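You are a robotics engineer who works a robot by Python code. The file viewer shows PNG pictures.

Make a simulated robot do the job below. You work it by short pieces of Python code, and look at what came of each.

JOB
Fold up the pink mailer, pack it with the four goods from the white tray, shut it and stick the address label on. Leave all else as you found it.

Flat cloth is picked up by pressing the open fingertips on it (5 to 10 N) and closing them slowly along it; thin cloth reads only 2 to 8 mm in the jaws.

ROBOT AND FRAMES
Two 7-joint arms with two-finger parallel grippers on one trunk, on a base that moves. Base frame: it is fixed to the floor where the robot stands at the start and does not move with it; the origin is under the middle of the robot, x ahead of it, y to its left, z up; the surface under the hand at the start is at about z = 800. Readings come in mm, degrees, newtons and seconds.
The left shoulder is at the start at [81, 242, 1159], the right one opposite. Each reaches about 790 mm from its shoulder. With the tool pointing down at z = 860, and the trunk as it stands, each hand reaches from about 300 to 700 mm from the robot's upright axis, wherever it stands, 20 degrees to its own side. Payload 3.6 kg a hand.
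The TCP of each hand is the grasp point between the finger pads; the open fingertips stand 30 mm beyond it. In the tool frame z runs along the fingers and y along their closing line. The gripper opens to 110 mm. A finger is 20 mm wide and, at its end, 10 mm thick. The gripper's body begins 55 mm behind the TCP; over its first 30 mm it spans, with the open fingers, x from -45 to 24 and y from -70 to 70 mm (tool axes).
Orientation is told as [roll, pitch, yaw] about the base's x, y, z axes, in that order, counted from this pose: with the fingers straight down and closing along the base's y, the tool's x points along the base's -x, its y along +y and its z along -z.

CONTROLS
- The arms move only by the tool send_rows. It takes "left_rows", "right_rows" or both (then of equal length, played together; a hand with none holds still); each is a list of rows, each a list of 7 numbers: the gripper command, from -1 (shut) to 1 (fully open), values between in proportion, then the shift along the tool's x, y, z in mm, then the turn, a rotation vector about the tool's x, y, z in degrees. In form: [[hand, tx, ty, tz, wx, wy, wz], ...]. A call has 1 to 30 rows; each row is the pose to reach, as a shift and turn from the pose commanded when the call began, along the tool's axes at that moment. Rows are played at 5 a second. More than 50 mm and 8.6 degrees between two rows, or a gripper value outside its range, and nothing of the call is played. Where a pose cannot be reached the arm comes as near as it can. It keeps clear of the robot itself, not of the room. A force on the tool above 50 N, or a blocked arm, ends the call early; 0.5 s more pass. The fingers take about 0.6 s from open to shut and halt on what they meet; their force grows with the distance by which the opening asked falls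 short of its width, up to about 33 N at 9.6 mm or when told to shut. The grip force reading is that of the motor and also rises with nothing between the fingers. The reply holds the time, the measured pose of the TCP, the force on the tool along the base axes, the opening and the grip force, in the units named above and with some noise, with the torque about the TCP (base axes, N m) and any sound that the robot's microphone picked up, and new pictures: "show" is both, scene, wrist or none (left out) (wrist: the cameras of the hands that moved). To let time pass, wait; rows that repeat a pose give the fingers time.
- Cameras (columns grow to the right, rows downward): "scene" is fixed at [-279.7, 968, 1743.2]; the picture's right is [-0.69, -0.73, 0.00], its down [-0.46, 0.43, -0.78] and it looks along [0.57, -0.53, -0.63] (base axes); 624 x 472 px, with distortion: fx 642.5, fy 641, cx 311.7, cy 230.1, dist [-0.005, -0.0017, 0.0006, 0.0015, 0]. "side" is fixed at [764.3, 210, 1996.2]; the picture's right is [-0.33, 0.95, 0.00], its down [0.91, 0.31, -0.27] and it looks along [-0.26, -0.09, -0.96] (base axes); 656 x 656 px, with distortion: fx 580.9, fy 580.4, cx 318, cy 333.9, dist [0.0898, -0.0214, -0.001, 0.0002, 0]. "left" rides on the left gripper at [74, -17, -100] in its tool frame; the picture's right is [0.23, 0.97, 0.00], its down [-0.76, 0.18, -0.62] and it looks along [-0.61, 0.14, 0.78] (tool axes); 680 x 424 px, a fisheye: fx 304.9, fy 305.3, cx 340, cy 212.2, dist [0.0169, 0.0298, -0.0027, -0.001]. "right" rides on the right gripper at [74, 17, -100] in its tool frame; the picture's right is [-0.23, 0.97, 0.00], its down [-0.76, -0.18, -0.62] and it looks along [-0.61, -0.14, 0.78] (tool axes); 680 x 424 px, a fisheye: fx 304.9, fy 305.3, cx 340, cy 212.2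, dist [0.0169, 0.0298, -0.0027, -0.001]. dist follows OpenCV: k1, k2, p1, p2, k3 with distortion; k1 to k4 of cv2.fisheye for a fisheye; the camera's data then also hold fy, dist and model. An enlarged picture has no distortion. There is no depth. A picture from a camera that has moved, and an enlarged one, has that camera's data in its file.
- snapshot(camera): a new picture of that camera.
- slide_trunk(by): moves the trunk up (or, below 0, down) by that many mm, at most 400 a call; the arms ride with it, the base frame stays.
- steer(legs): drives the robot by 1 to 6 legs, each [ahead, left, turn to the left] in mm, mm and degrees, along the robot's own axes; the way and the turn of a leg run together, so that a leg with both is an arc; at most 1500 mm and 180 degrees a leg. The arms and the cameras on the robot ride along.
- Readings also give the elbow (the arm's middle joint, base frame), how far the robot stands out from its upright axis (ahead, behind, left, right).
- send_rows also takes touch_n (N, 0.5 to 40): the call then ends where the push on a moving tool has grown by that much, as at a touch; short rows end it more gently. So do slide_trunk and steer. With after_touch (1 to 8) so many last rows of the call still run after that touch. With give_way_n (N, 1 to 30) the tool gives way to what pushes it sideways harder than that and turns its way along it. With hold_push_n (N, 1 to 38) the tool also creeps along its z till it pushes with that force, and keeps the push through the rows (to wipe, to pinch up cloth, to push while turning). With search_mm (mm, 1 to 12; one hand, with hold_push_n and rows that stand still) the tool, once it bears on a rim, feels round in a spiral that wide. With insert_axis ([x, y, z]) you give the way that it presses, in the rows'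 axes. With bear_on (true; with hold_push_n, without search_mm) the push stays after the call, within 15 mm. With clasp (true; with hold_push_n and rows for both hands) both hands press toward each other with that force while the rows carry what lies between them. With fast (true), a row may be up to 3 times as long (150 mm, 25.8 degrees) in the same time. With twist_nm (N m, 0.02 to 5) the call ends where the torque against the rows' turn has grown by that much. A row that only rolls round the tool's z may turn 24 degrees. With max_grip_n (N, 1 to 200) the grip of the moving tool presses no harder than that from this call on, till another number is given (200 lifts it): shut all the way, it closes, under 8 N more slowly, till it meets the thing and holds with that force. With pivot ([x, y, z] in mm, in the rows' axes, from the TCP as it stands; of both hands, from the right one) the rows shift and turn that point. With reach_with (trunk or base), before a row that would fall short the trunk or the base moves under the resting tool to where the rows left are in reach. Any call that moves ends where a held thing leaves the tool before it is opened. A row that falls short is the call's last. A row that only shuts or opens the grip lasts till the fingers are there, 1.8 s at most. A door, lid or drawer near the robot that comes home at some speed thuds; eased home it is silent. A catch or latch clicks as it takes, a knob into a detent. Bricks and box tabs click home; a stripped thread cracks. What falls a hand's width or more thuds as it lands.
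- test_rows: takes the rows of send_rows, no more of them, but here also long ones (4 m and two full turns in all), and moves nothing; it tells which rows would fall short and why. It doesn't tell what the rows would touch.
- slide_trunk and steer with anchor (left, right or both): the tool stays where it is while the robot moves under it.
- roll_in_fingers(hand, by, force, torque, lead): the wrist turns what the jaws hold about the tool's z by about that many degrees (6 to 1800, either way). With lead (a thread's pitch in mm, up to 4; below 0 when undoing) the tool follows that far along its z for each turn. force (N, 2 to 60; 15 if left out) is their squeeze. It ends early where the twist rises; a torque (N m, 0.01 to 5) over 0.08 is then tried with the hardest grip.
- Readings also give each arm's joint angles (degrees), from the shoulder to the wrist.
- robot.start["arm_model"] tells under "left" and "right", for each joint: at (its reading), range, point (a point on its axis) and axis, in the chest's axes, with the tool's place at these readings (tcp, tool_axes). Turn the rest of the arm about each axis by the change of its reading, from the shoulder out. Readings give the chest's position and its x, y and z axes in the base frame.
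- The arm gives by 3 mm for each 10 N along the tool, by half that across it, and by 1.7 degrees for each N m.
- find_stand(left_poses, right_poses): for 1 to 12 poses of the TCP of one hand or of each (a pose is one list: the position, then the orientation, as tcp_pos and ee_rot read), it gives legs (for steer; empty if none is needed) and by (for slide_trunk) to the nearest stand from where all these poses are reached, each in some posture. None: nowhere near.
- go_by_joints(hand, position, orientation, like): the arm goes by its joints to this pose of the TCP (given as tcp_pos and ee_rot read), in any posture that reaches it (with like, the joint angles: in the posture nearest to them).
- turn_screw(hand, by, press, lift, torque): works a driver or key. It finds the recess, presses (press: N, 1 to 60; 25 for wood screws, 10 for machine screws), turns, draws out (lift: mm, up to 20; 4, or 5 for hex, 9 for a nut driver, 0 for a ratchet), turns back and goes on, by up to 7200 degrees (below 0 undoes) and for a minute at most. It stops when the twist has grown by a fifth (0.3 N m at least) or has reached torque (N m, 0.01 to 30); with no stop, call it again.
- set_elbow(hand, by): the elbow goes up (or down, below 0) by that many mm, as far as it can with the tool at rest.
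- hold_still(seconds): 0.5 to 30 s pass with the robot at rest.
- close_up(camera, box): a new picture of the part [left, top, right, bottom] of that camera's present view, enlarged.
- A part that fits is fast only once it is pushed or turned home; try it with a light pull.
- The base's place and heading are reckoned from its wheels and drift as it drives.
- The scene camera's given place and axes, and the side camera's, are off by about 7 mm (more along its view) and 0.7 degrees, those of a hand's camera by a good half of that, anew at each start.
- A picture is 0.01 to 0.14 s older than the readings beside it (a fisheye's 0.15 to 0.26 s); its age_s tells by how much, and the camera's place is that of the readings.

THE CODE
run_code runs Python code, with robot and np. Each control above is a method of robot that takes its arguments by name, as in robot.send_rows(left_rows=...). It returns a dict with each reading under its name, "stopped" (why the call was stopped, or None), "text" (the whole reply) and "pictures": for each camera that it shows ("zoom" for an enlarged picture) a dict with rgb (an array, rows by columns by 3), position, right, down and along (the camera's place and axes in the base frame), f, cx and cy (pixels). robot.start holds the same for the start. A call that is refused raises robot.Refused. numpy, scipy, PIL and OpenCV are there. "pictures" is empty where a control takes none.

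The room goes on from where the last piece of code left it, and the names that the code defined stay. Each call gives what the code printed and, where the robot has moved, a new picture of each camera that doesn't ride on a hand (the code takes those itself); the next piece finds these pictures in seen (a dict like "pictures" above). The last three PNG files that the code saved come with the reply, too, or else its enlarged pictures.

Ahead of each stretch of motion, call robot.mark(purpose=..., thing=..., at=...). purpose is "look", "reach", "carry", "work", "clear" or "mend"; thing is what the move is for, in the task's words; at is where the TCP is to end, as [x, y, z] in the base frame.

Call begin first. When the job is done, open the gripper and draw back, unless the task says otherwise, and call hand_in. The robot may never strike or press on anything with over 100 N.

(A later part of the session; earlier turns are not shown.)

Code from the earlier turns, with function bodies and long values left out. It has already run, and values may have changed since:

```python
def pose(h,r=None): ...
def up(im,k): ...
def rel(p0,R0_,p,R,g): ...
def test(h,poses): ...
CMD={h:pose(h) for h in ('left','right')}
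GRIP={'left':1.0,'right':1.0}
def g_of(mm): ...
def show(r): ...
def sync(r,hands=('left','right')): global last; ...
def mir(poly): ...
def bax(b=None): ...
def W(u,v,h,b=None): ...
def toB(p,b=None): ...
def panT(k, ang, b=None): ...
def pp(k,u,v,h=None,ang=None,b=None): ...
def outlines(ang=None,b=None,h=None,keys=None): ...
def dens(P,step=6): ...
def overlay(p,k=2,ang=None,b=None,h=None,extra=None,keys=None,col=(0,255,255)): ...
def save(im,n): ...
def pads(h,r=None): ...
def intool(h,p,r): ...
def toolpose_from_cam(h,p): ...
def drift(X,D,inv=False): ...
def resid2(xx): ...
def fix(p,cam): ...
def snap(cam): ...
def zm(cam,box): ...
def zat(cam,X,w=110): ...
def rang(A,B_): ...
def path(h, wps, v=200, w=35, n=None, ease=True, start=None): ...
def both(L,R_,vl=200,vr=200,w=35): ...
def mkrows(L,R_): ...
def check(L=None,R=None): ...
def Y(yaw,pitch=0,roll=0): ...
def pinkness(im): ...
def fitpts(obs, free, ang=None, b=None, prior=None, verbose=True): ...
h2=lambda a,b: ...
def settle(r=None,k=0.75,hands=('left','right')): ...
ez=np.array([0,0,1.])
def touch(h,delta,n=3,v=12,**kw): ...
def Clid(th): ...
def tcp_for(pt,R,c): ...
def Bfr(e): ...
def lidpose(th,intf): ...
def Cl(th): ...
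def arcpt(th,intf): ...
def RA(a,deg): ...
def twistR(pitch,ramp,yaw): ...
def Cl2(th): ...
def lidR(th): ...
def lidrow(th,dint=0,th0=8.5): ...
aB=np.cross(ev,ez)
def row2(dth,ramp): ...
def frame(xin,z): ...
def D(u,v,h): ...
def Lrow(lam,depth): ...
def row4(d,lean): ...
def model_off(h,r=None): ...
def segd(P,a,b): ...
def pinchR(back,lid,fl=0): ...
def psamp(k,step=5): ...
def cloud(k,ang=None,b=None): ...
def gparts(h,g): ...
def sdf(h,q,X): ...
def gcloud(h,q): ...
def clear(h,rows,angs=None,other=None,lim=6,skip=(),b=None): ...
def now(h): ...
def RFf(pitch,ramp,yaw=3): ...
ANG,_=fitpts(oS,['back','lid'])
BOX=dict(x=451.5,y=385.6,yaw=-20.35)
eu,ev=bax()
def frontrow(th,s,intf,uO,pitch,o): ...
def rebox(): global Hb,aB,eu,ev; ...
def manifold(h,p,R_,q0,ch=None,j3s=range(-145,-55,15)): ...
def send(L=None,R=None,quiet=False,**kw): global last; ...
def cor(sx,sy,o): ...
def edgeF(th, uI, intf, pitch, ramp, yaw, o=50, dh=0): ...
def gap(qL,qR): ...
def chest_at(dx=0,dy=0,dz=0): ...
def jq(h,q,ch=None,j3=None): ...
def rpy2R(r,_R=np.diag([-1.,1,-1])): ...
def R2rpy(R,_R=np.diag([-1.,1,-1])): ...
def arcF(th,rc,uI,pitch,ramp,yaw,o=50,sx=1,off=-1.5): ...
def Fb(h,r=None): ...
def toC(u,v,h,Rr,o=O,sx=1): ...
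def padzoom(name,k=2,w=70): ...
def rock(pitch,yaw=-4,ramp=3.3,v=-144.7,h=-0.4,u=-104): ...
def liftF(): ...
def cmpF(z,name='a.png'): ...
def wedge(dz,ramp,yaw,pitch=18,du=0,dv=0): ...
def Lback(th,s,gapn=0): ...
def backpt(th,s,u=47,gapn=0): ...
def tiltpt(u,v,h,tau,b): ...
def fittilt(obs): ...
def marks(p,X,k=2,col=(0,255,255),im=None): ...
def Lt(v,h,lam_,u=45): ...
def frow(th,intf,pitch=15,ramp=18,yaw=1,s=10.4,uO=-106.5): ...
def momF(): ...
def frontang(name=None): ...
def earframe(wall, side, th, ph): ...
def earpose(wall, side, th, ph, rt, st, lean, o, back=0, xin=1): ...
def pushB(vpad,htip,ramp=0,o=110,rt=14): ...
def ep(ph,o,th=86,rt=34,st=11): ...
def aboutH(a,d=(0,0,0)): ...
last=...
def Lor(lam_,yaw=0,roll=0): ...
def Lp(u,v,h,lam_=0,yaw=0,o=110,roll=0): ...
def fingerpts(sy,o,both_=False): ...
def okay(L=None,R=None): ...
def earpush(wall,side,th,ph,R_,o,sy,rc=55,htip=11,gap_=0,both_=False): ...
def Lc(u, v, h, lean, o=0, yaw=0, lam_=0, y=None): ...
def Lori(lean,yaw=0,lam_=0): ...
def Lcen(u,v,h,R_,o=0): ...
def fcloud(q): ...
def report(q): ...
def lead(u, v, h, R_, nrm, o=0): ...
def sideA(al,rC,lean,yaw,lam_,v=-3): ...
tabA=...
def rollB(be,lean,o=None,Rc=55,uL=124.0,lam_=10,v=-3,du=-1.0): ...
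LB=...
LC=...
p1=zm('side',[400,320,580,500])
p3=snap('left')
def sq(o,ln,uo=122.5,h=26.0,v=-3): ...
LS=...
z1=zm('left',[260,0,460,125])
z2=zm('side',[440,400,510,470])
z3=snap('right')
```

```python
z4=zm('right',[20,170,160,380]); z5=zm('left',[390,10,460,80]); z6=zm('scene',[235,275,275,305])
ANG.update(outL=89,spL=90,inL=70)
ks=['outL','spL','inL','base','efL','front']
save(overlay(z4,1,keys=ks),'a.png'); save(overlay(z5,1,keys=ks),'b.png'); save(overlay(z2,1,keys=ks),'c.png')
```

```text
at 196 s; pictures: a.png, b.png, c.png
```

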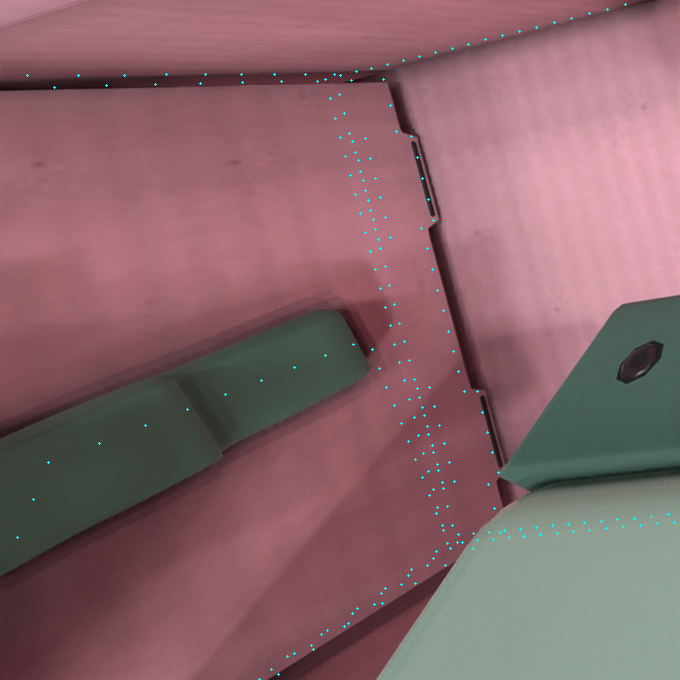

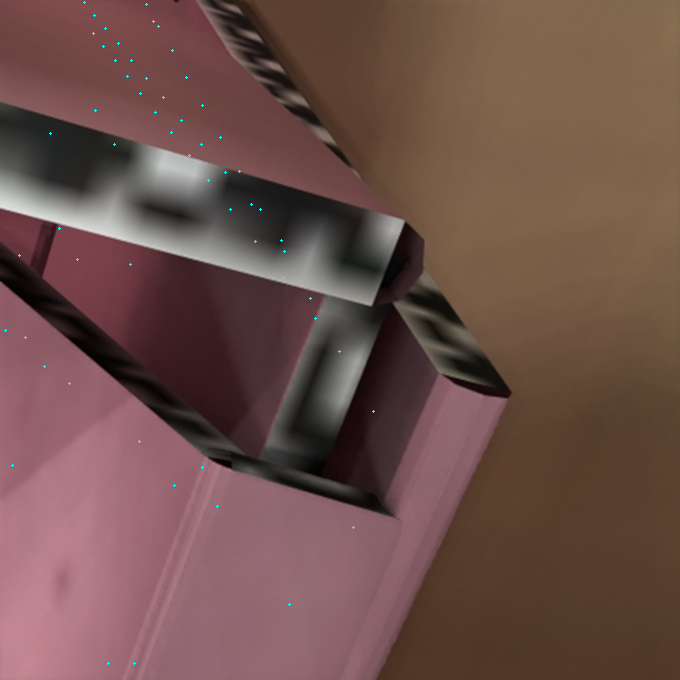

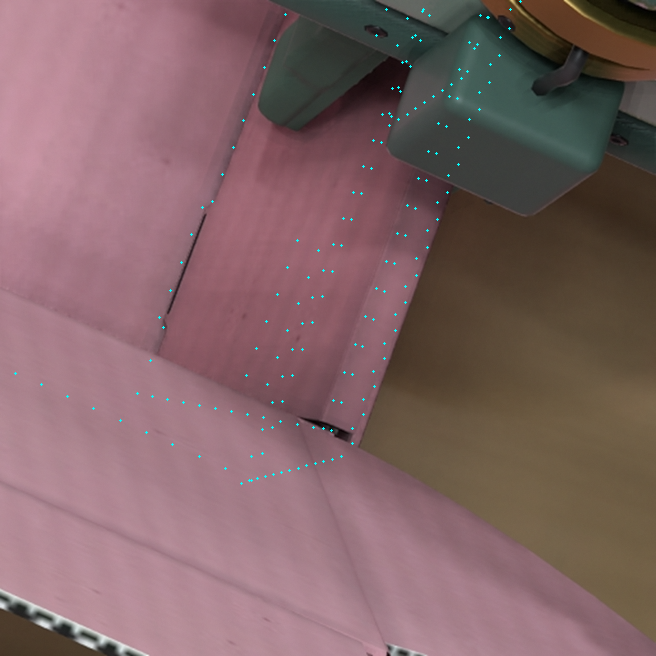

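```python
def sq2(ui,hi,lam,uo=122.3,v=-3,o=None):
    l=np.radians(lam); o=o or (uo-ui-(77-hi)*np.tan(l))*np.cos(l); R_=Lori(lam,0,10)
    p=tcp_for(W(ui,v,hi),R_,(0,-o/2,30)); return (p,R_,g_of(o))
LS=[sq2(95,25,-1),sq2(94,22,-4.5),sq2(94.5,21,-6),sq2(98,22,-6),sq2(101.5,23.2,-5.5),sq2(105,24.2,-5),sq2(108.5,25,-4),sq2(112,25.5,-2.5),sq2(113.7,25.7,0,o=7.5),sq2(113.7,25.7,0,o=7.5),sq2(113.7,25.7,0,o=7.5)]
print([(toB(q[0]).round(1),round((q[2]+1)*55,1)) for q in LS])
if okay(LS):
    robot.mark(purpose='mend',thing='pink mailer (left inner panel, tabs into slots)',at=[float(x) for x in LS[-1][0]])
    r=send(LS)
    print(Fb('left'),Fb('right')); print([l for l in r['text'].split('\n') if 'sound' in l or 'click' in l or 'hear' in l])
z1=zm('left',[260,0,460,125]); z2=zm('side',[440,400,510,470]); z4=zm('right',[20,170,160,380])
save(z1['rgb'],'a.png'); save(z2['rgb'],'b.png'); save(z4['rgb'],'c.png')
```

```text
[(array([108.6,  -8.2,  54.8]), 28.2), (array([107.9,  -8.2,  52.7]), 32.5), (array([108.1,  -8.2,  52.1]), 33.5), (array([109.8,  -8.2,  52.9]), 29.9), (array([111.5,  -8.2,  53.8]), 25.9), (array([113.3,  -8.2,  54.6]), 21.8), (array([115.1,  -8.2,  55.1]), 17.4), (array([117. ,  -8.2,  55.3]), 12.5), (array([117.5,  -8.2,  55.2]), 7.5), (array([117.5,  -8.2,  55.2]), 7.5), (array([117.5,  -8.2,  55.2]), 7.5)]
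t=198.1 stopped=None
 left: [496.7, 481.6, 854.2] rot [0.1, -9.7, -5.7] F [-0.7, 3.6, 1.1] T [0.04, 0.09, 0.08] open 9.3 gf 7.6 dcmd [3.0, 0.2, -1.0]
 right: [502.3, 246.0, 833.8] rot [0.0, 34.4, 173.5] F [0.5, -2.6, 20.3] T [-0.3, -0.54, -0.17] open 2.2 gf 33.1 dcmd [1.8, 1.7, 6.7]
  | left_mean force: [-0.92, 2.65, 1.07]
  | right_mean force: [-0.26, -3.23, 19.62]
  | left joints allow a turn about the tool's z of: [30.0, -340.0]
  | stops so far: 1, the hardest at 68 N
[ 3.5 -1.1  1.1] [-2.5  0.8 20.3]
[]
at 198 s; pictures: scene, side, a.png, b.png, c.png
```

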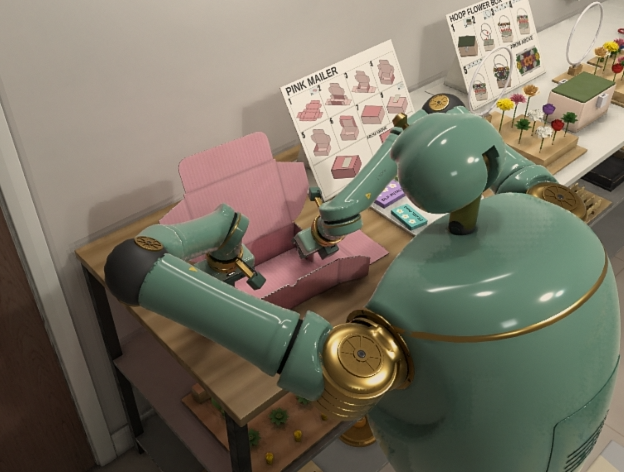

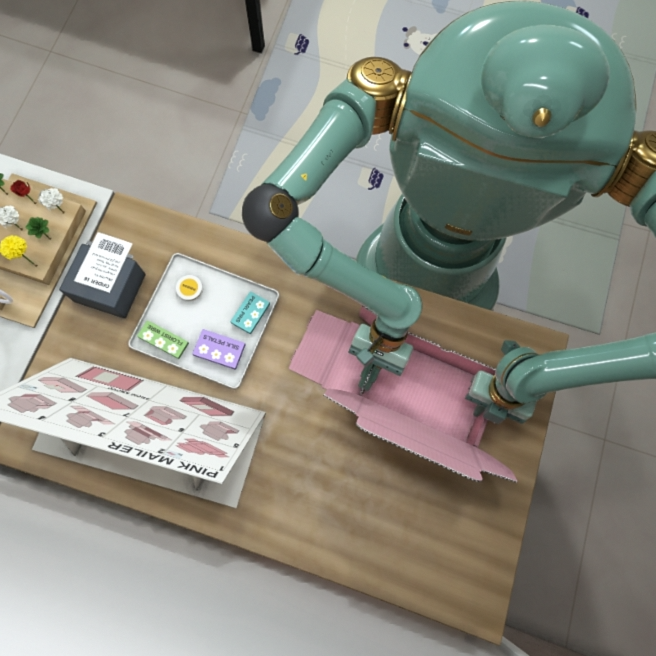

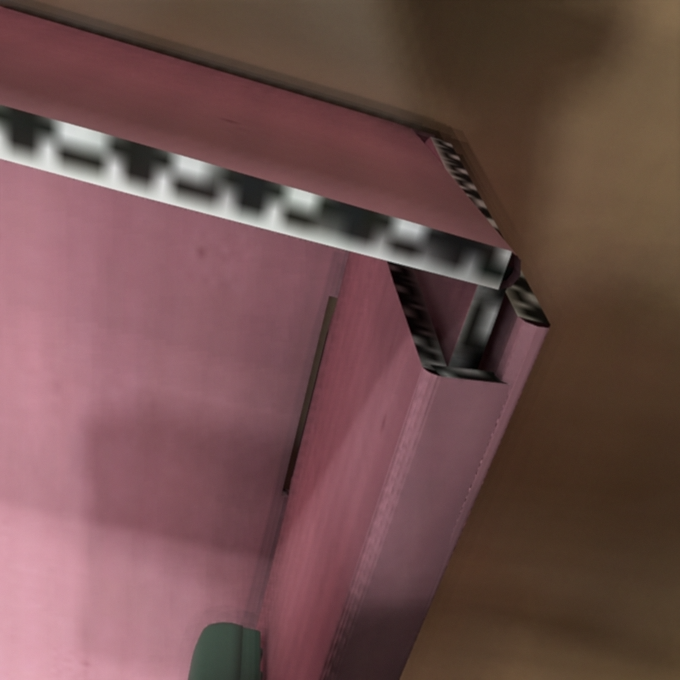

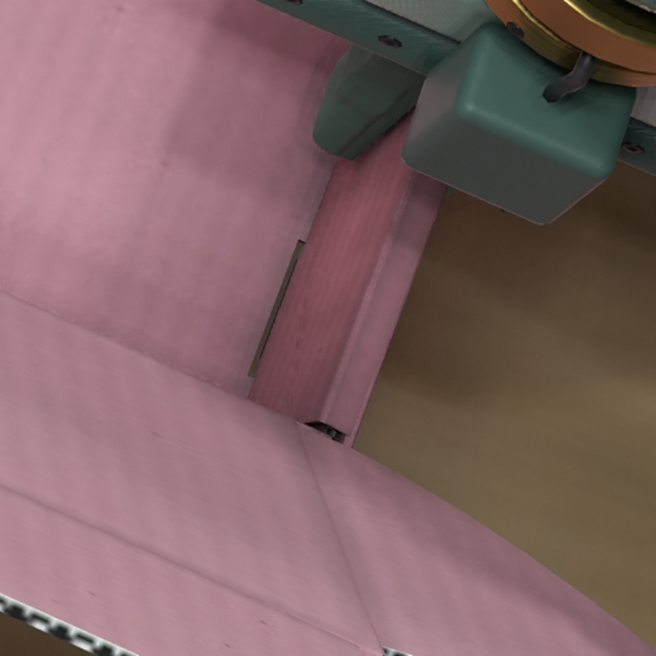

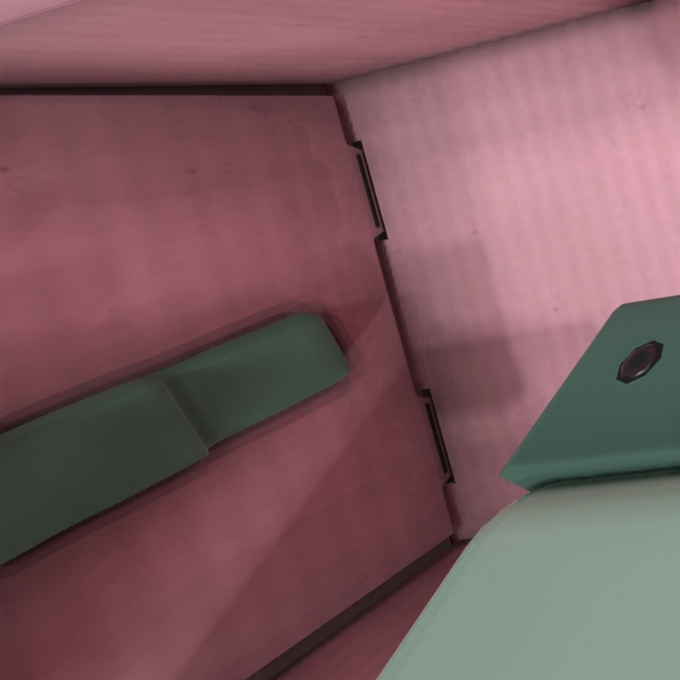

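```python
print(r['text'][:400]); print([k for k in r.keys()])
c0=CMD['left']; 
LS=[(c0[0]-ez*d-eu*0.5,c0[1],GRIP['left']) for d in (2,4,6,8,8)]
if okay(LS):
    robot.mark(purpose='work',thing='pink mailer (press left tabs home)',at=[float(x) for x in LS[-1][0]])
    r=send(LS)
    print(Fb('left'),Fb('right')); print(r['text'][:300])
z1=zm('left',[260,0,460,125]); z2=zm('side',[440,400,510,470]); z4=zm('right',[20,170,160,380])
save(z1['rgb'],'a.png'); save(z2['rgb'],'b.png'); save(z4['rgb'],'c.png')
```

```text
clock: 198.1
left_tcp_pos: [496.7, 481.6, 854.2]
left_ee_rot: [0.1, -9.7, -5.7]
left_ft_force: [-0.7, 3.6, 1.1]
left_mean force: [-0.92, 2.65, 1.07]
left_ft_torque: [0.04, 0.09, 0.08]
left_opening: 9.3
left_grasp_force: 7.6
left_joint angles: [125.0, 29.9, -123.8, 104.7, -107.4, 69.5, -133.2]
left_elbow: [313.6, 711.1, 1169.5]
right_tcp_pos: [502.3, 246.0, 833.8]
right_ee_rot: [0.0, 34.4, 173.5]
r
['stopped', 'text', 'clock', 'left_tcp_pos', 'left_ee_rot', 'left_ft_force', 'left_mean force', 'left_ft_torque', 'left_opening', 'left_grasp_force', 'left_joint angles', 'left_elbow', 'right_tcp_pos', 'right_ee_rot', 'right_ft_force', 'right_mean force', 'right_still pressing with', 'right_ft_torque', 'right_opening', 'right_grasp_force', 'right_joint angles', 'right_elbow', "left joints allow a turn about the tool's z of", 'trunk travel left (down, up)', 'robot x, y, heading', 'stands out', 'chest position', 'chest axes', 'stops so far', 'pictures']
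t=199.4 stopped=None
 left: [496.3, 481.1, 851.0] rot [0.2, -10.3, -5.9] F [-1.4, 1.7, 11.3] T [0.06, -0.03, 0.19] open 10.0 gf 9.4 dcmd [2.7, 0.2, 3.8]
 right: [502.3, 246.0, 833.8] rot [-0.1, 34.4, 173.5] F [1.0, -1.5, 19.5] T [-0.3, -0.49, -0.18] open 2.2 gf 32.6 dcmd [1.8, 1.7, 6.7]
  | left joints allow a turn about the tool's z of: [30.0, -340.0]
  | heard: click, click
  | stops so far: 1, the hardest at 68 N
[ 1.5 -1.6 11.3] [-1.4  1.2 19.5]
clock: 199.4
left_tcp_pos: [496.3, 481.1, 851.0]
left_ee_rot: [0.2, -10.3, -5.9]
left_ft_force: [-1.4, 1.7, 11.3]
left_ft_torque: [0.06, -0.03, 0.19]
left_opening: 10.0
left_grasp_force: 9.4
left_joint angles: [125.2, 29.3, -124.9, 104.6, -107.2, 68.2, -132.6]
left_elbow: [311.6, 709.2, 1173.3]
righ
at 199 s; pictures: scene, side, a.png, b.png, c.png
```

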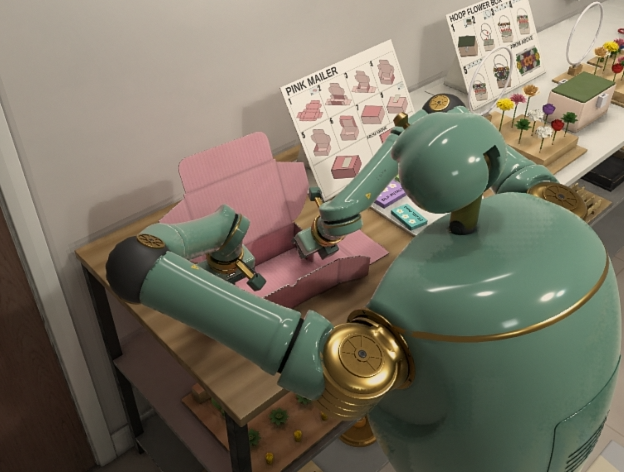

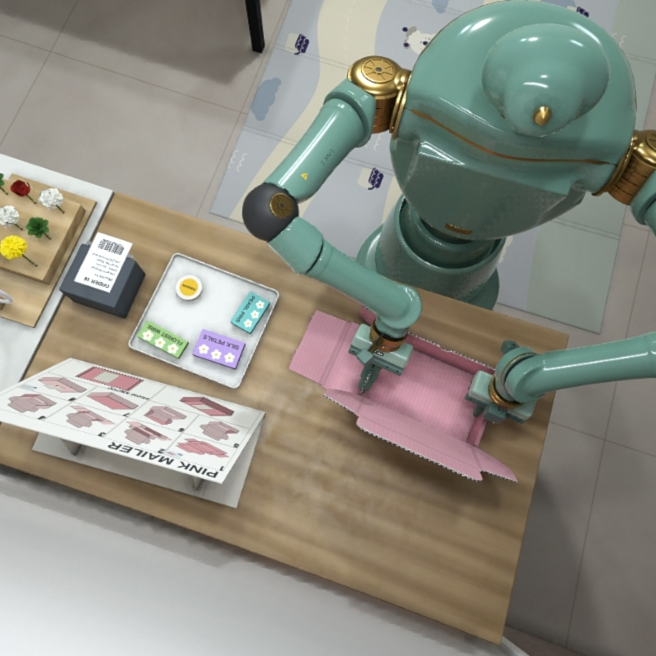

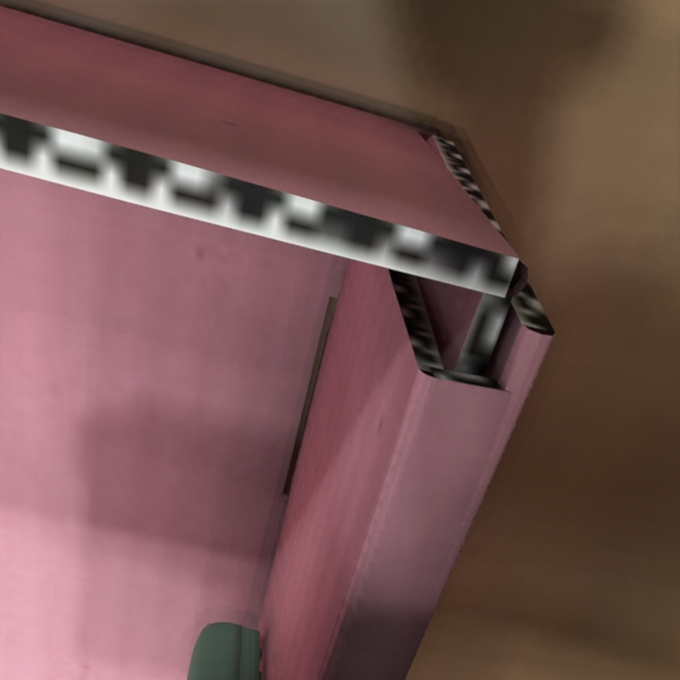

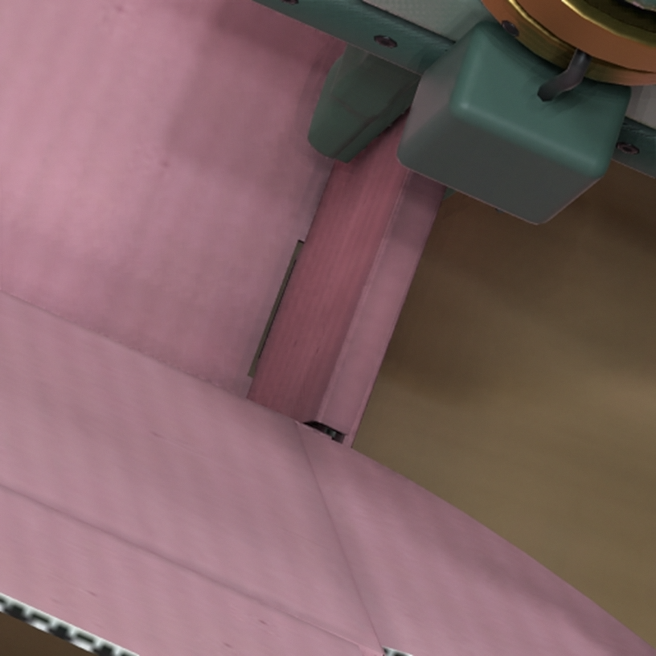

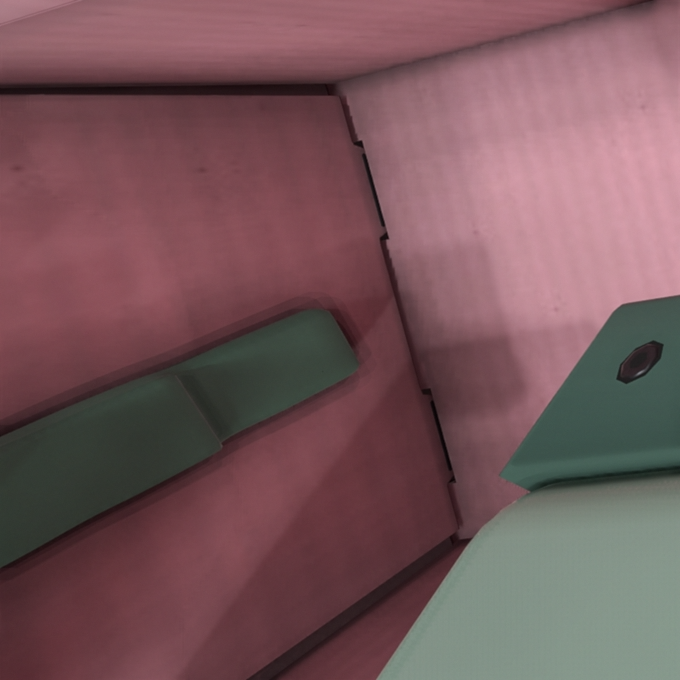

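```python
ANG.update(outL=90,spL=90,inL=90,ebL=90,efL=90)
print('tabA',tabA); print([(toB(q[0]).round(0),R2rpy(q[1]).round(0),round((q[2]+1)*55)) for q in LB])
print(toB(pose('right',last)[0]), toB(CMD['right'][0]))
def Rori(yaw=0,lean=0,lam_=0):
    # yaw about z from the box's heading; lean: top toward the right; lam_: top toward the robot
    return RA(ev,lean)@RA(aB,lam_)@Y(BOX['yaw']+yaw)
print(R2rpy(Rori(-180,0,34.5)), R2rpy(Rori(0,20,10)))
```

```text
tabA [(-6.5, 153, 40, 32, 6), (-5.5, 147, 40, 32, 6), (0, 144, 40, 32, 6), (7, 141, 40, 32, 6), (16, 137, 39, 30, 6), (26, 134, 37, 27, 7), (37, 133, 34, 23, 8), (48, 133, 31, 18, 9), (59, 133, 28, 13, 10), (69, 133, 25, 8, 10), (77, 133, 23, 4, 10), (82, 133, 22, 2, 10)]
[(array([148.,  -8., 160.]), array([-21.,  -9.,  -1.]), 0), (array([136.,  -8., 163.]), array([-20.,  -9.,  -3.]), 5), (array([129.,  -8., 160.]), array([-20.,  -9.,  -3.]), 14), (array([123.,  -8., 153.]), array([-20.,  -9.,  -3.]), 26), (array([120.,  -8., 144.]), array([-20.,  -9.,  -3.]), 40), (array([115.,  -8., 134.]), array([-20.,  -9.,  -3.]), 48), (array([111.,  -8., 122.]), array([-20.,  -9.,  -3.]), 54), (array([104.,  -8., 112.]), array([-20.,  -9.,  -3.]), 68), (array([102.,  -8.,  99.]), array([-20.,  -9.,  -3.]), 69)]
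[-115.66004758   25.43306818   33.8       ] [-117.57045834   23.80232952   27.06716799]
[1.27222187e-14 3.45000000e+01 1.73890254e+02] [20.28355945 -9.3912858  -9.56092413]
at 199 s; pictures: none, as the robot has not moved
```

```python
tb=[(90,34.5,11,35,10,0.8),(94,33.5,22,36,14,0),(104,32,32,37,14,0),(117,31,41,39,14,0),(131,30,46,43,14,0),(145,29,48,47,14,0),(157,28,48,50,14,0),(164,28,48,52,14,0),(167,28,48,52,14,0)]
RE=[earpush('back','R',90,ph,Rori(-180,0,lm),o,1,rc=rc,htip=ht,gap_=g) for ph,lm,o,rc,ht,g in tb]
angs=[dict(ANG,ebR=t[0]) for t in tb]
for q in RE: print(toB(q[0]).round(1),round((q[2]+1)*55),jq('right',q))
clear('right',RE,angs,other=[pose('left',last)+(GRIP['left'],)],lim=4)
print(okay(None,RE))
```

```text
[-114.3   24.3   34.7] 11 (array([ 116.,   20., -122.,  111., -149.,   81.,   87.]), np.float64(0.0))
[-106.    23.3   39. ] 22 (array([ 117.,   19., -122.,  110., -146.,   80.,   87.]), np.float64(0.0))
[-95.7  22.5  39.4] 32 (array([ 118.,   17., -122.,  108., -142.,   78.,   87.]), np.float64(0.0))
[-83.1  21.6  39.7] 41 (array([ 118.,   14., -122.,  106., -139.,   77.,   87.]), np.float64(0.0))
[-69.6  21.7  40. ] 46 (array([ 119.,   12., -122.,  103., -136.,   76.,   86.]), np.float64(0.0))
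[-56.6  25.4  40.2] 48 (array([ 119.,    9., -122.,  100., -133.,   75.,   85.]), np.float64(0.0))
[-47.   32.   40.5] 48 (array([ 119.,    8., -122.,   97., -130.,   74.,   83.]), np.float64(0.0))
[-41.6  37.   40.5] 48 (array([ 118.,    7., -122.,   95., -129.,   73.,   82.]), np.float64(0.0))
[-40.4  39.6  40.5] 48 (array([ 118.,    6., -122.,   94., -128.,   73.,   81.]), np.float64(0.0))
0 base:tip+=1 ebR:fin+=1 outR:tip+=1
1 ebR:tip+=0
2 ebR:tip+=0
3 ebR:tip+=1
4 ebR:tip+=1
5 ebR:tip+=1
6 ebR:tip+=1
7 ebR:tip+=1
8 ebR:tip+=1
True
at 199 s; pictures: scene, side
```

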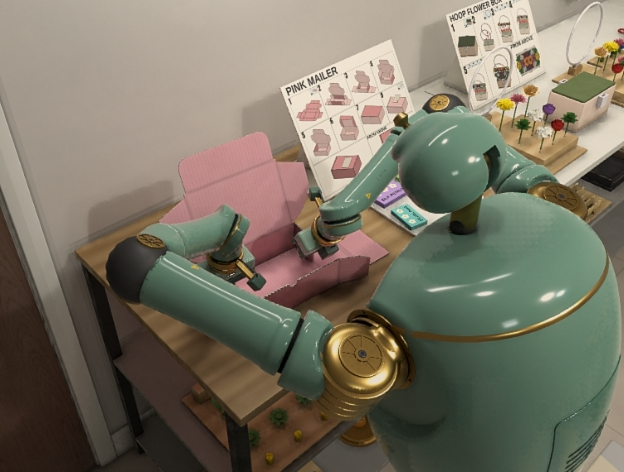

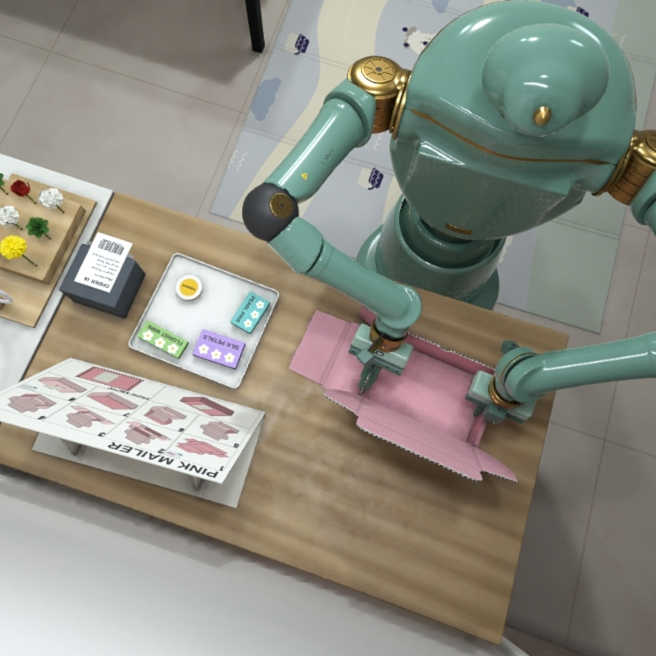

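```python
robot.mark(purpose='work',thing='pink mailer (back right ear)',at=[float(x) for x in RE[-1][0]])
r=send(None,RE[:7]); print(Fb('left'),Fb('right'))
if not r['stopped']:
    settle(k=0.9,hands=('right',))
    if okay(None,RE[7:]): r=send(None,RE[7:]+[RE[-1]]); print(Fb('left'),Fb('right'))
ANG['ebR']=167
p1=zm('side',[330,300,570,540]); p3=snap('right')
save(overlay(p1,1),'a.png'); save(overlay(p3,2,keys=['ebR','back','base']),'c.png')
```

```text
t=201.4 stopped=None
 left: [495.7, 481.5, 849.6] rot [0.2, -10.0, -6.0] F [-2.7, 2.4, 10.1] T [0.0, -0.04, 0.13] open 9.2 gf 8.0 dcmd [2.1, 0.6, 2.4]
 right: [515.3, 316.0, 836.9] rot [-0.2, 28.2, 173.7] F [-1.6, -0.4, 0.1] T [-0.03, 0.01, -0.02] open 48.3 gf 0.4 dcmd [-0.9, 2.4, -3.6]
  | right joints allow a turn about the tool's z of: [110.0, -260.0]
  | stops so far: 1, the hardest at 68 N
[ 2.1 -2.9 10.1] [-0.6 -1.5  0.1]
t=202.7 stopped=None
 left: [495.7, 481.5, 849.6] rot [0.2, -10.0, -6.0] F [-2.5, 2.5, 9.7] T [0.06, 0.0, 0.12] open 9.2 gf 8.4 dcmd [2.1, 0.6, 2.4]
 right: [525.4, 319.0, 841.0] rot [0.2, 28.0, 173.9] F [0.3, -1.5, 0.2] T [0.02, 0.01, 0.0] open 48.3 gf 0.2 dcmd [1.0, -0.4, 0.5]
  | right joints allow a turn about the tool's z of: [120.0, -260.0]
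  | stops so far: 1, the hardest at 68 N
[ 2.2 -2.8  9.7] [-1.5  0.5  0.2]
at 203 s; pictures: scene, side, a.png, c.png
```

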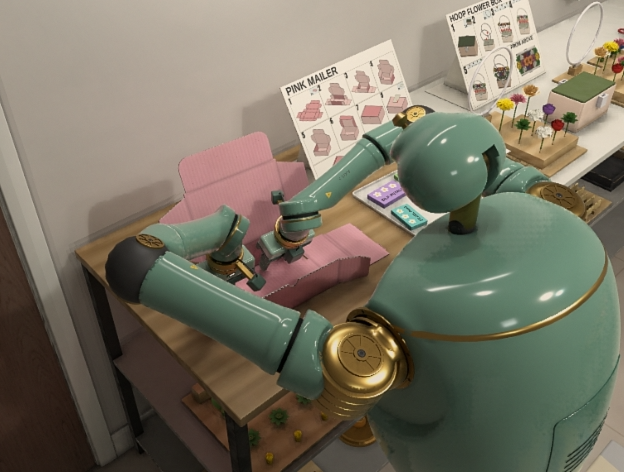

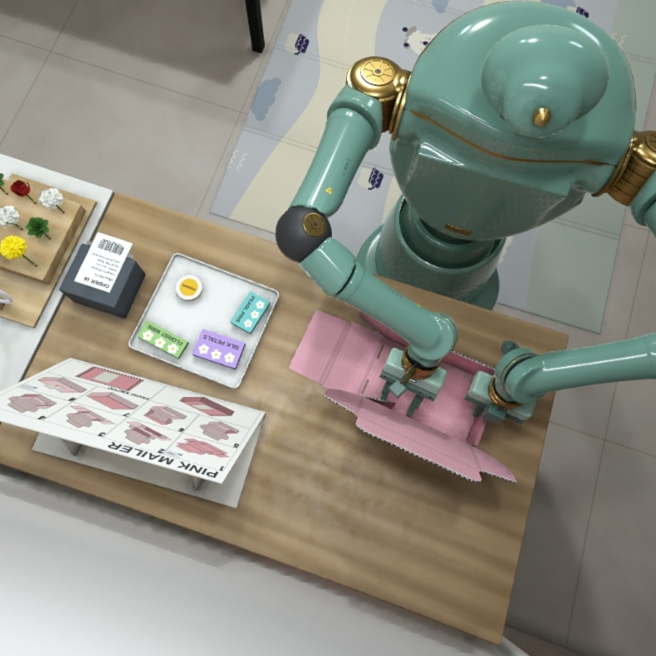

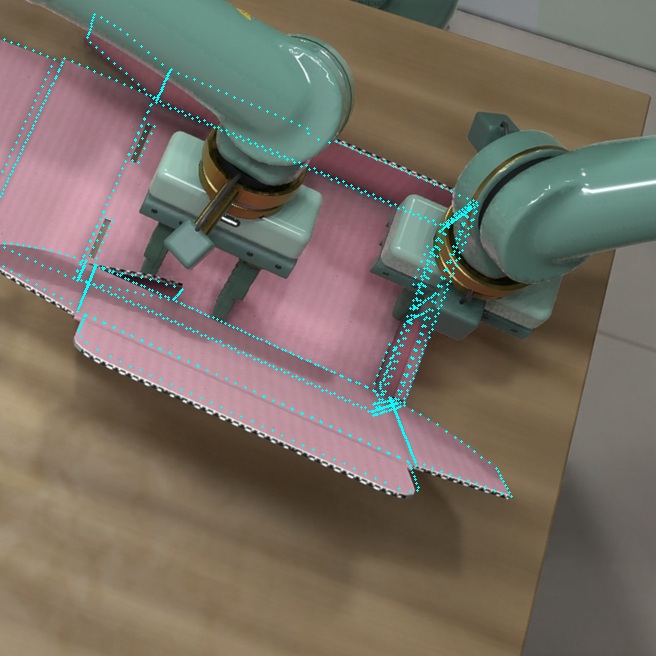

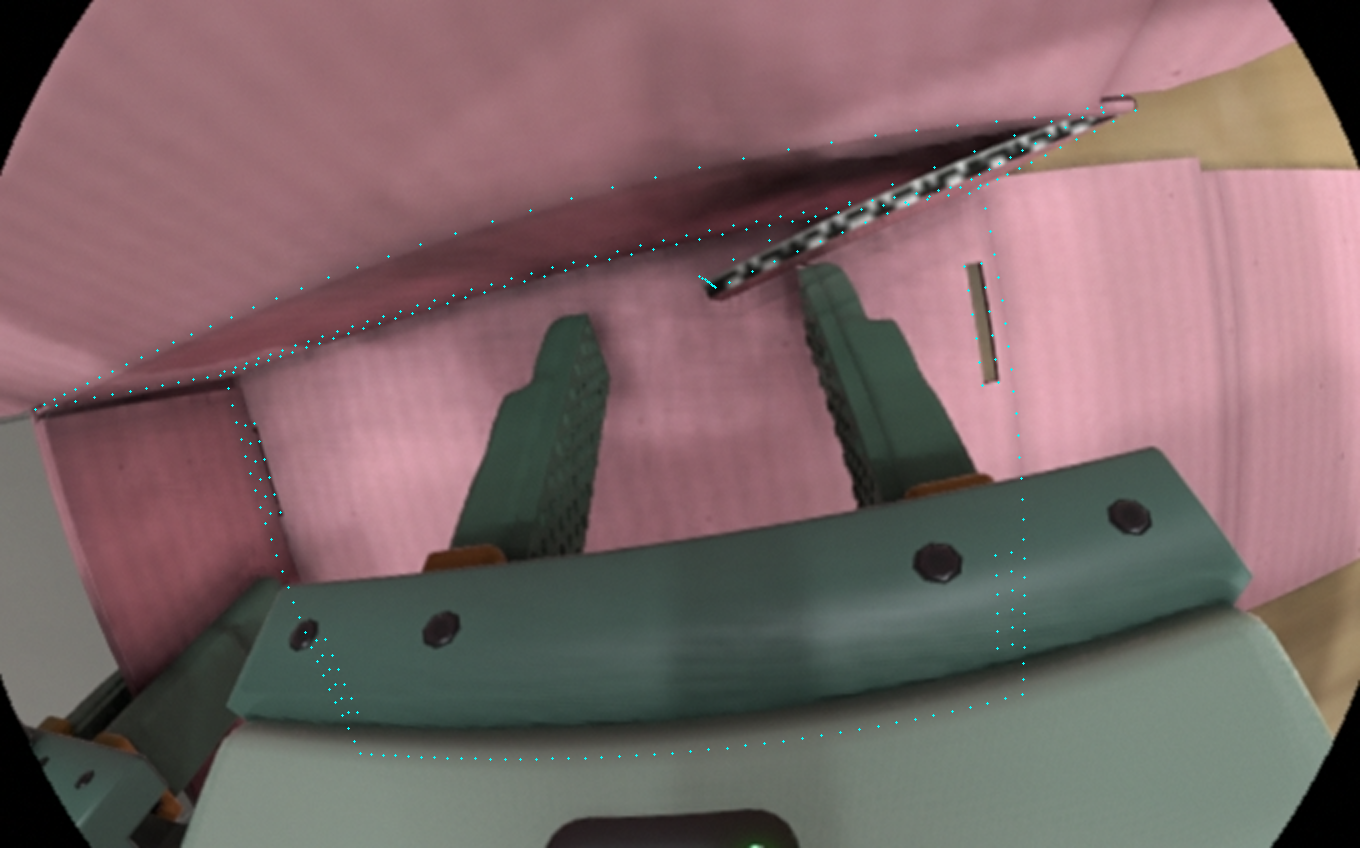

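```python
settle(hands=('right',))
q0=earpush('back','R',90,170,Rori(-180,0,28),48,1,rc=52,htip=14)
tf=[(-19,-110,13),(-12,-105,0),(8,-100,0),(32,-93,0),(57,-86,0),(82,-78,0),(107,-70,0),(130,-62,0),(149,-55,0),(162,-50,0),(169,-48,0)]
RF_=[earpush('front','R',86.5,ph,Rori(yw,0,0),0,1,rc=50,htip=13,gap_=g,both_=True) for ph,yw,g in tf]
s0=RF_[0]
w1=(q0[0]-q0[1][:,2]*45,Rori(-180,0,26),g_of(48))
w2=Lcen(-62,0,96,Rori(-165,0,15),0); w2=(w2[0],w2[1],g_of(25))
w3=(s0[0]+ez*84+eu*22+ev*12,Rori(-122,0,0),-1)
w4=(s0[0]+ez*52,Rori(-114,0,0),-1)
P1=[q0,q0]+path('right',[w1,w2,w3,w4,s0],v=210,w=38,start=q0)
print(len(P1))
for q in (P1+RF_)[::2]: print(toB(q[0]).round(0),R2rpy(q[1]).round(0),round((q[2]+1)*55),jq('right',q)[0])
A_=dict(ANG,ebR=88)
oth=[pose('left',last)+(GRIP['left'],)]
clear('right',P1,A_,other=oth,lim=6,skip=('ebR',))
print('--'); clear('right',RF_,[dict(A_,efR=t[0]) for t in tf],other=oth,lim=6)
print(okay(None,P1+RF_))
```

```text
15
[-39.  42.  40.] [  0.  28. 174.] 48 [ 113.    9. -115.   93. -135.   80.   76.]
[-39.  35.  55.] [  0.  27. 174.] 48 [ 116.    9. -115.   95. -132.   81.   76.]
[-48.   6. 110.] [   2.   20. -178.] 36 [ 126.   11. -115.  100. -115.   80.   64.]
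[-71. -20. 126.] [   4.   12. -165.] 21 [ 130.   16. -115.  104. -105.   80.   46.]
[-92. -57. 127.] [   3.    7. -150.] 13 [ 132.   20. -115.  111. -101.   79.   33.]
[-117.  -95.  127.] [   1.    2. -136.] 4 [ 133.   25. -115.  118.  -97.   80.   18.]
[-155. -122.   97.] [   0.    0. -120.] 0 [ 128.   32. -115.  127. -103.   82.    6.]
[-155. -123.   43.] [   0.    0. -116.] 0 [ 118.   32. -115.  126. -114.   82.    5.]
[-163. -105.   43.] [   0.    0. -111.] 0 [ 117.   33. -115.  123. -114.   82.   -5.]
[-171.  -68.   43.] [  0.   0. -99.] 0 [ 117.   34. -115.  116. -112.   83.  -25.]
[-140.  -30.   43.] [  0.   0. -84.] 0 [ 117.   27. -115.  105. -107.   82.  -45.]
[-96. -30.  43.] [  0.   0. -68.] 0 [ 117.   19. -115.   99. -104.   81.  -59.]
[-75. -47.  43.] [  0.   0. -56.] 0 [ 117.   16. -115.  100. -103.   80.  -67.]
--
1 efR:fin+=-1
2 efR:fin+=-1
3 efR:fin+=-0
4 efR:fin+=-0
5 efR:fin+=-0
6 efR:tip+=0
7 efR:tip-=0
8 efR:fin-=0
9 efR:tip-=1
10 efR:fin-=0
True
at 203 s; pictures: scene, side
```

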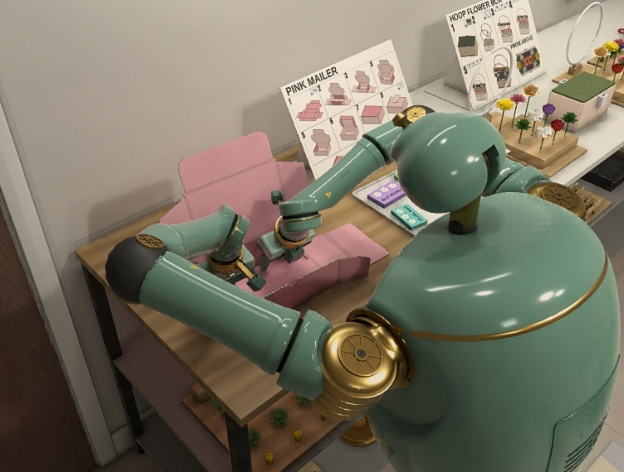

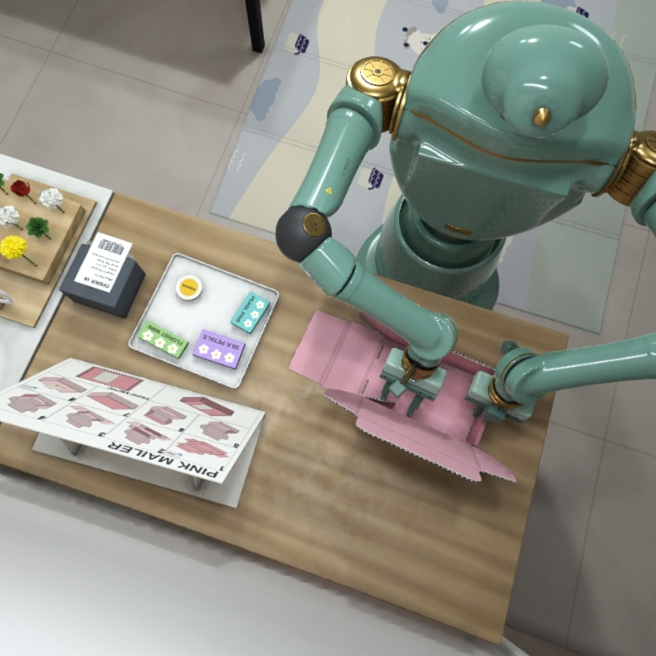

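```python
robot.mark(purpose='work',thing='pink mailer (back right ear)',at=[float(x) for x in q0[0]])
r=send(None,P1[:2],quiet=True)
robot.mark(purpose='reach',thing='pink mailer (front right ear)',at=[float(x) for x in s0[0]])
r=send(None,P1[2:]); print(Fb('left'),Fb('right'))
ANG['ebR']=88
p1=zm('side',[330,300,570,540]); p3=snap('right'); p2=zm('side',[335,320,415,420])
save(overlay(p1,1),'a.png'); save(overlay(p3,2,keys=['ebR','efR','front','back','base']),'c.png'); save(overlay(p2,1,keys=['ebR','efR','base']),'b.png')
```

```text
t=206.3 stopped=None
 left: [495.9, 481.5, 849.3] rot [0.2, -10.0, -6.0] F [-3.0, 2.1, 9.5] T [0.02, 0.0, 0.16] open 9.2 gf 7.9 dcmd [2.3, 0.6, 2.1]
 right: [349.4, 221.1, 842.3] rot [-0.2, 0.0, -116.3] F [-0.1, -0.2, 1.0] T [0.0, -0.02, -0.02] open 0.0 gf 25.8 dcmd [-1.6, -1.8, -0.7]
  | right joints allow a turn about the tool's z of: [200.0, -180.0]
  | stops so far: 1, the hardest at 68 N
[ 1.8 -3.2  9.5] [-0.2 -0.1  1. ]
at 206 s; pictures: scene, side, a.png, c.png, b.png
```

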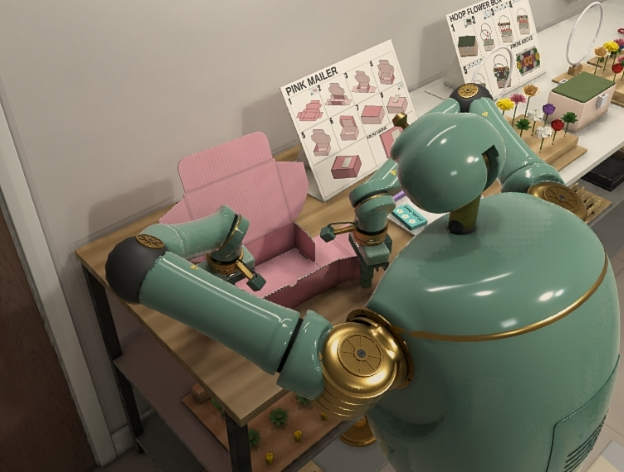

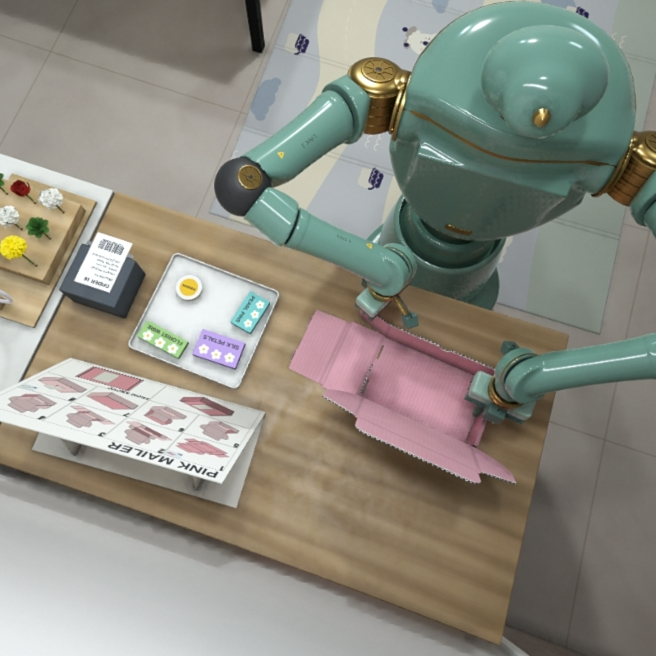

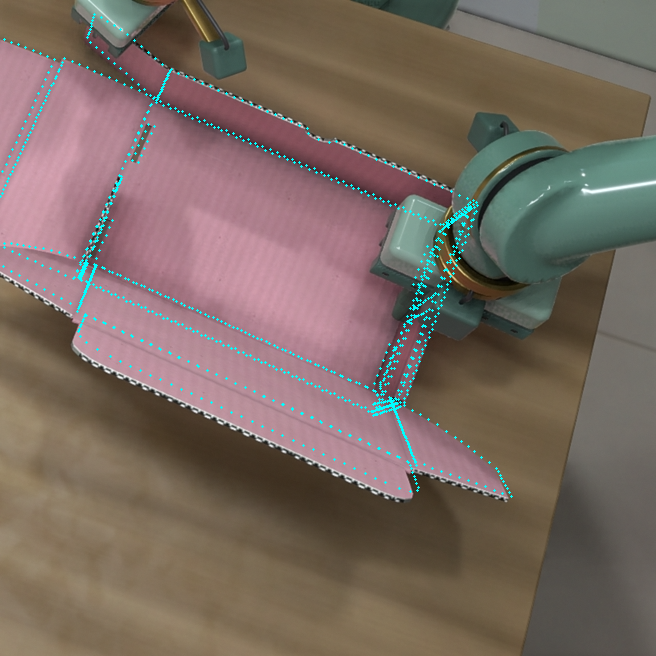

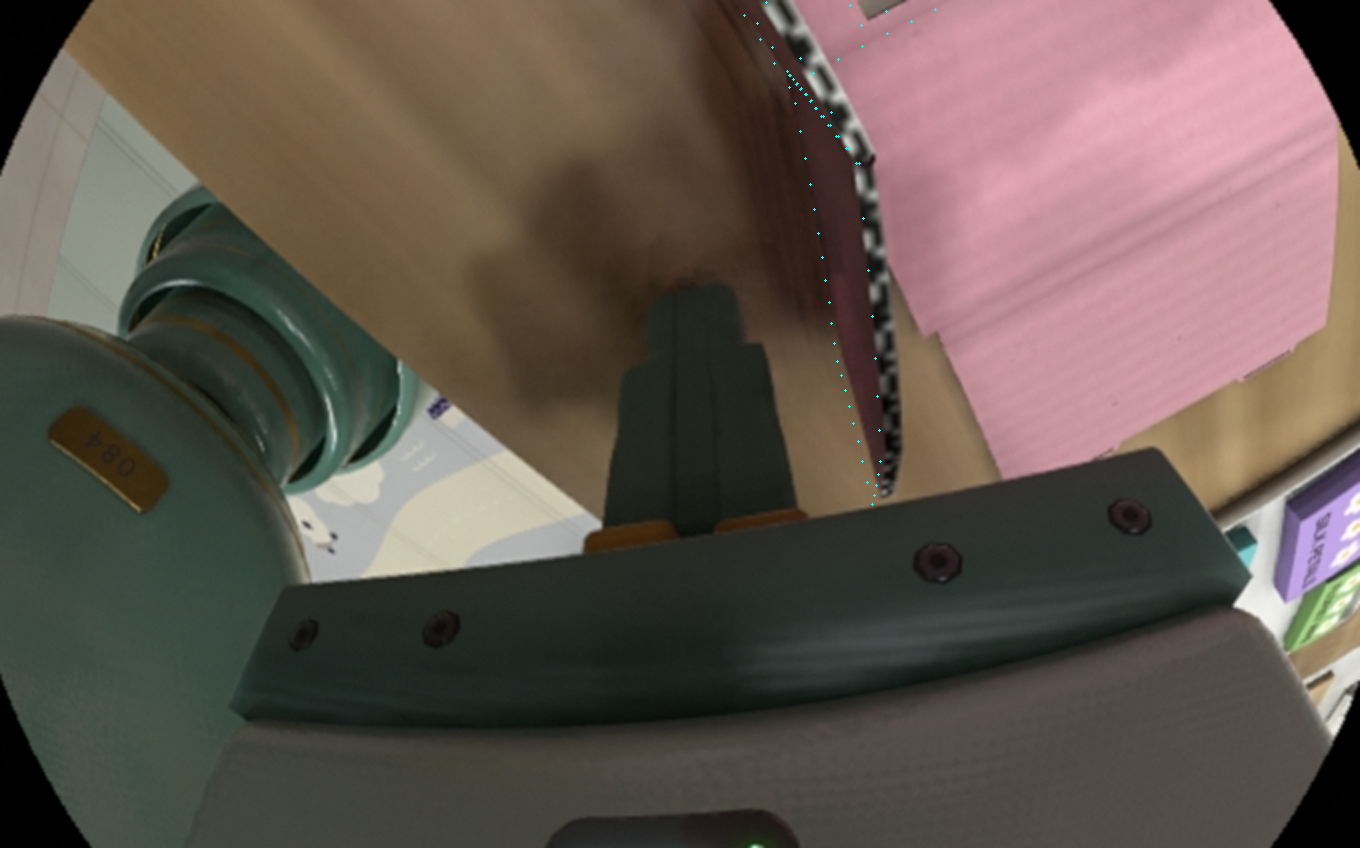

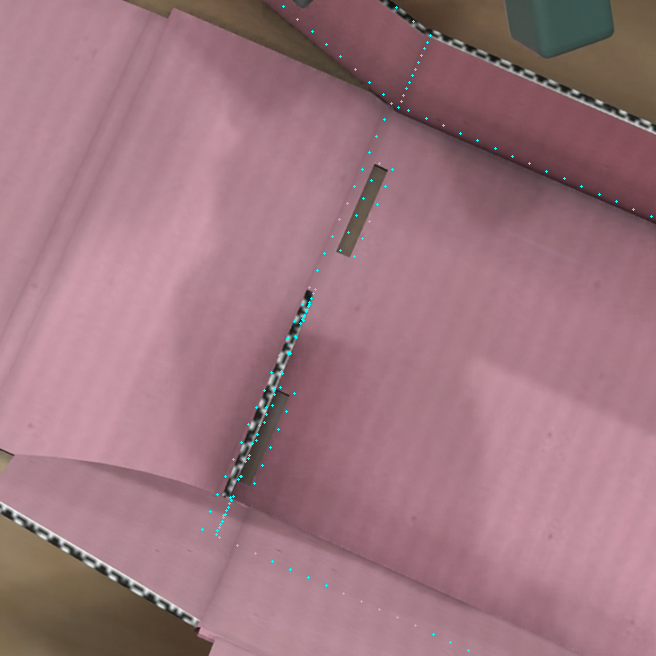

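```python
settle(hands=('right',))
robot.mark(purpose='work',thing='pink mailer (front right ear)',at=[float(x) for x in RF_[-1][0]])
if okay(None,RF_[1:]):
    r=send(None,RF_[1:]+[RF_[-1]]); print(Fb('left'),Fb('right'))
ANG['efR']=169
p1=zm('side',[330,300,570,540]); p3=snap('right'); p2=zm('scene',[270,235,390,325])
save(overlay(p1,1),'a.png'); save(overlay(p3,2,keys=['ebR','efR','front','back','base']),'c.png'); save(overlay(p2,1,keys=['ebR','efR','front']),'b.png')
```

```text
t=208.8 stopped=None
 left: [496.7, 481.0, 850.1] rot [0.2, -10.0, -6.0] F [-0.3, 0.0, 9.4] T [0.02, 0.0, 0.1] open 9.2 gf 8.1 dcmd [3.1, 0.1, 2.9]
 right: [430.3, 300.6, 842.7] rot [0.0, -0.2, -53.8] F [1.4, -0.1, 0.4] T [0.02, 0.01, 0.01] open 0.0 gf 25.5 dcmd [-0.1, 2.5, -0.3]
  | right joints allow a turn about the tool's z of: [270.0, -100.0]
  | stops so far: 1, the hardest at 68 N
[-0.  -0.3  9.4] [0.  1.4 0.4]
at 209 s; pictures: scene, side, a.png, c.png, b.png
```

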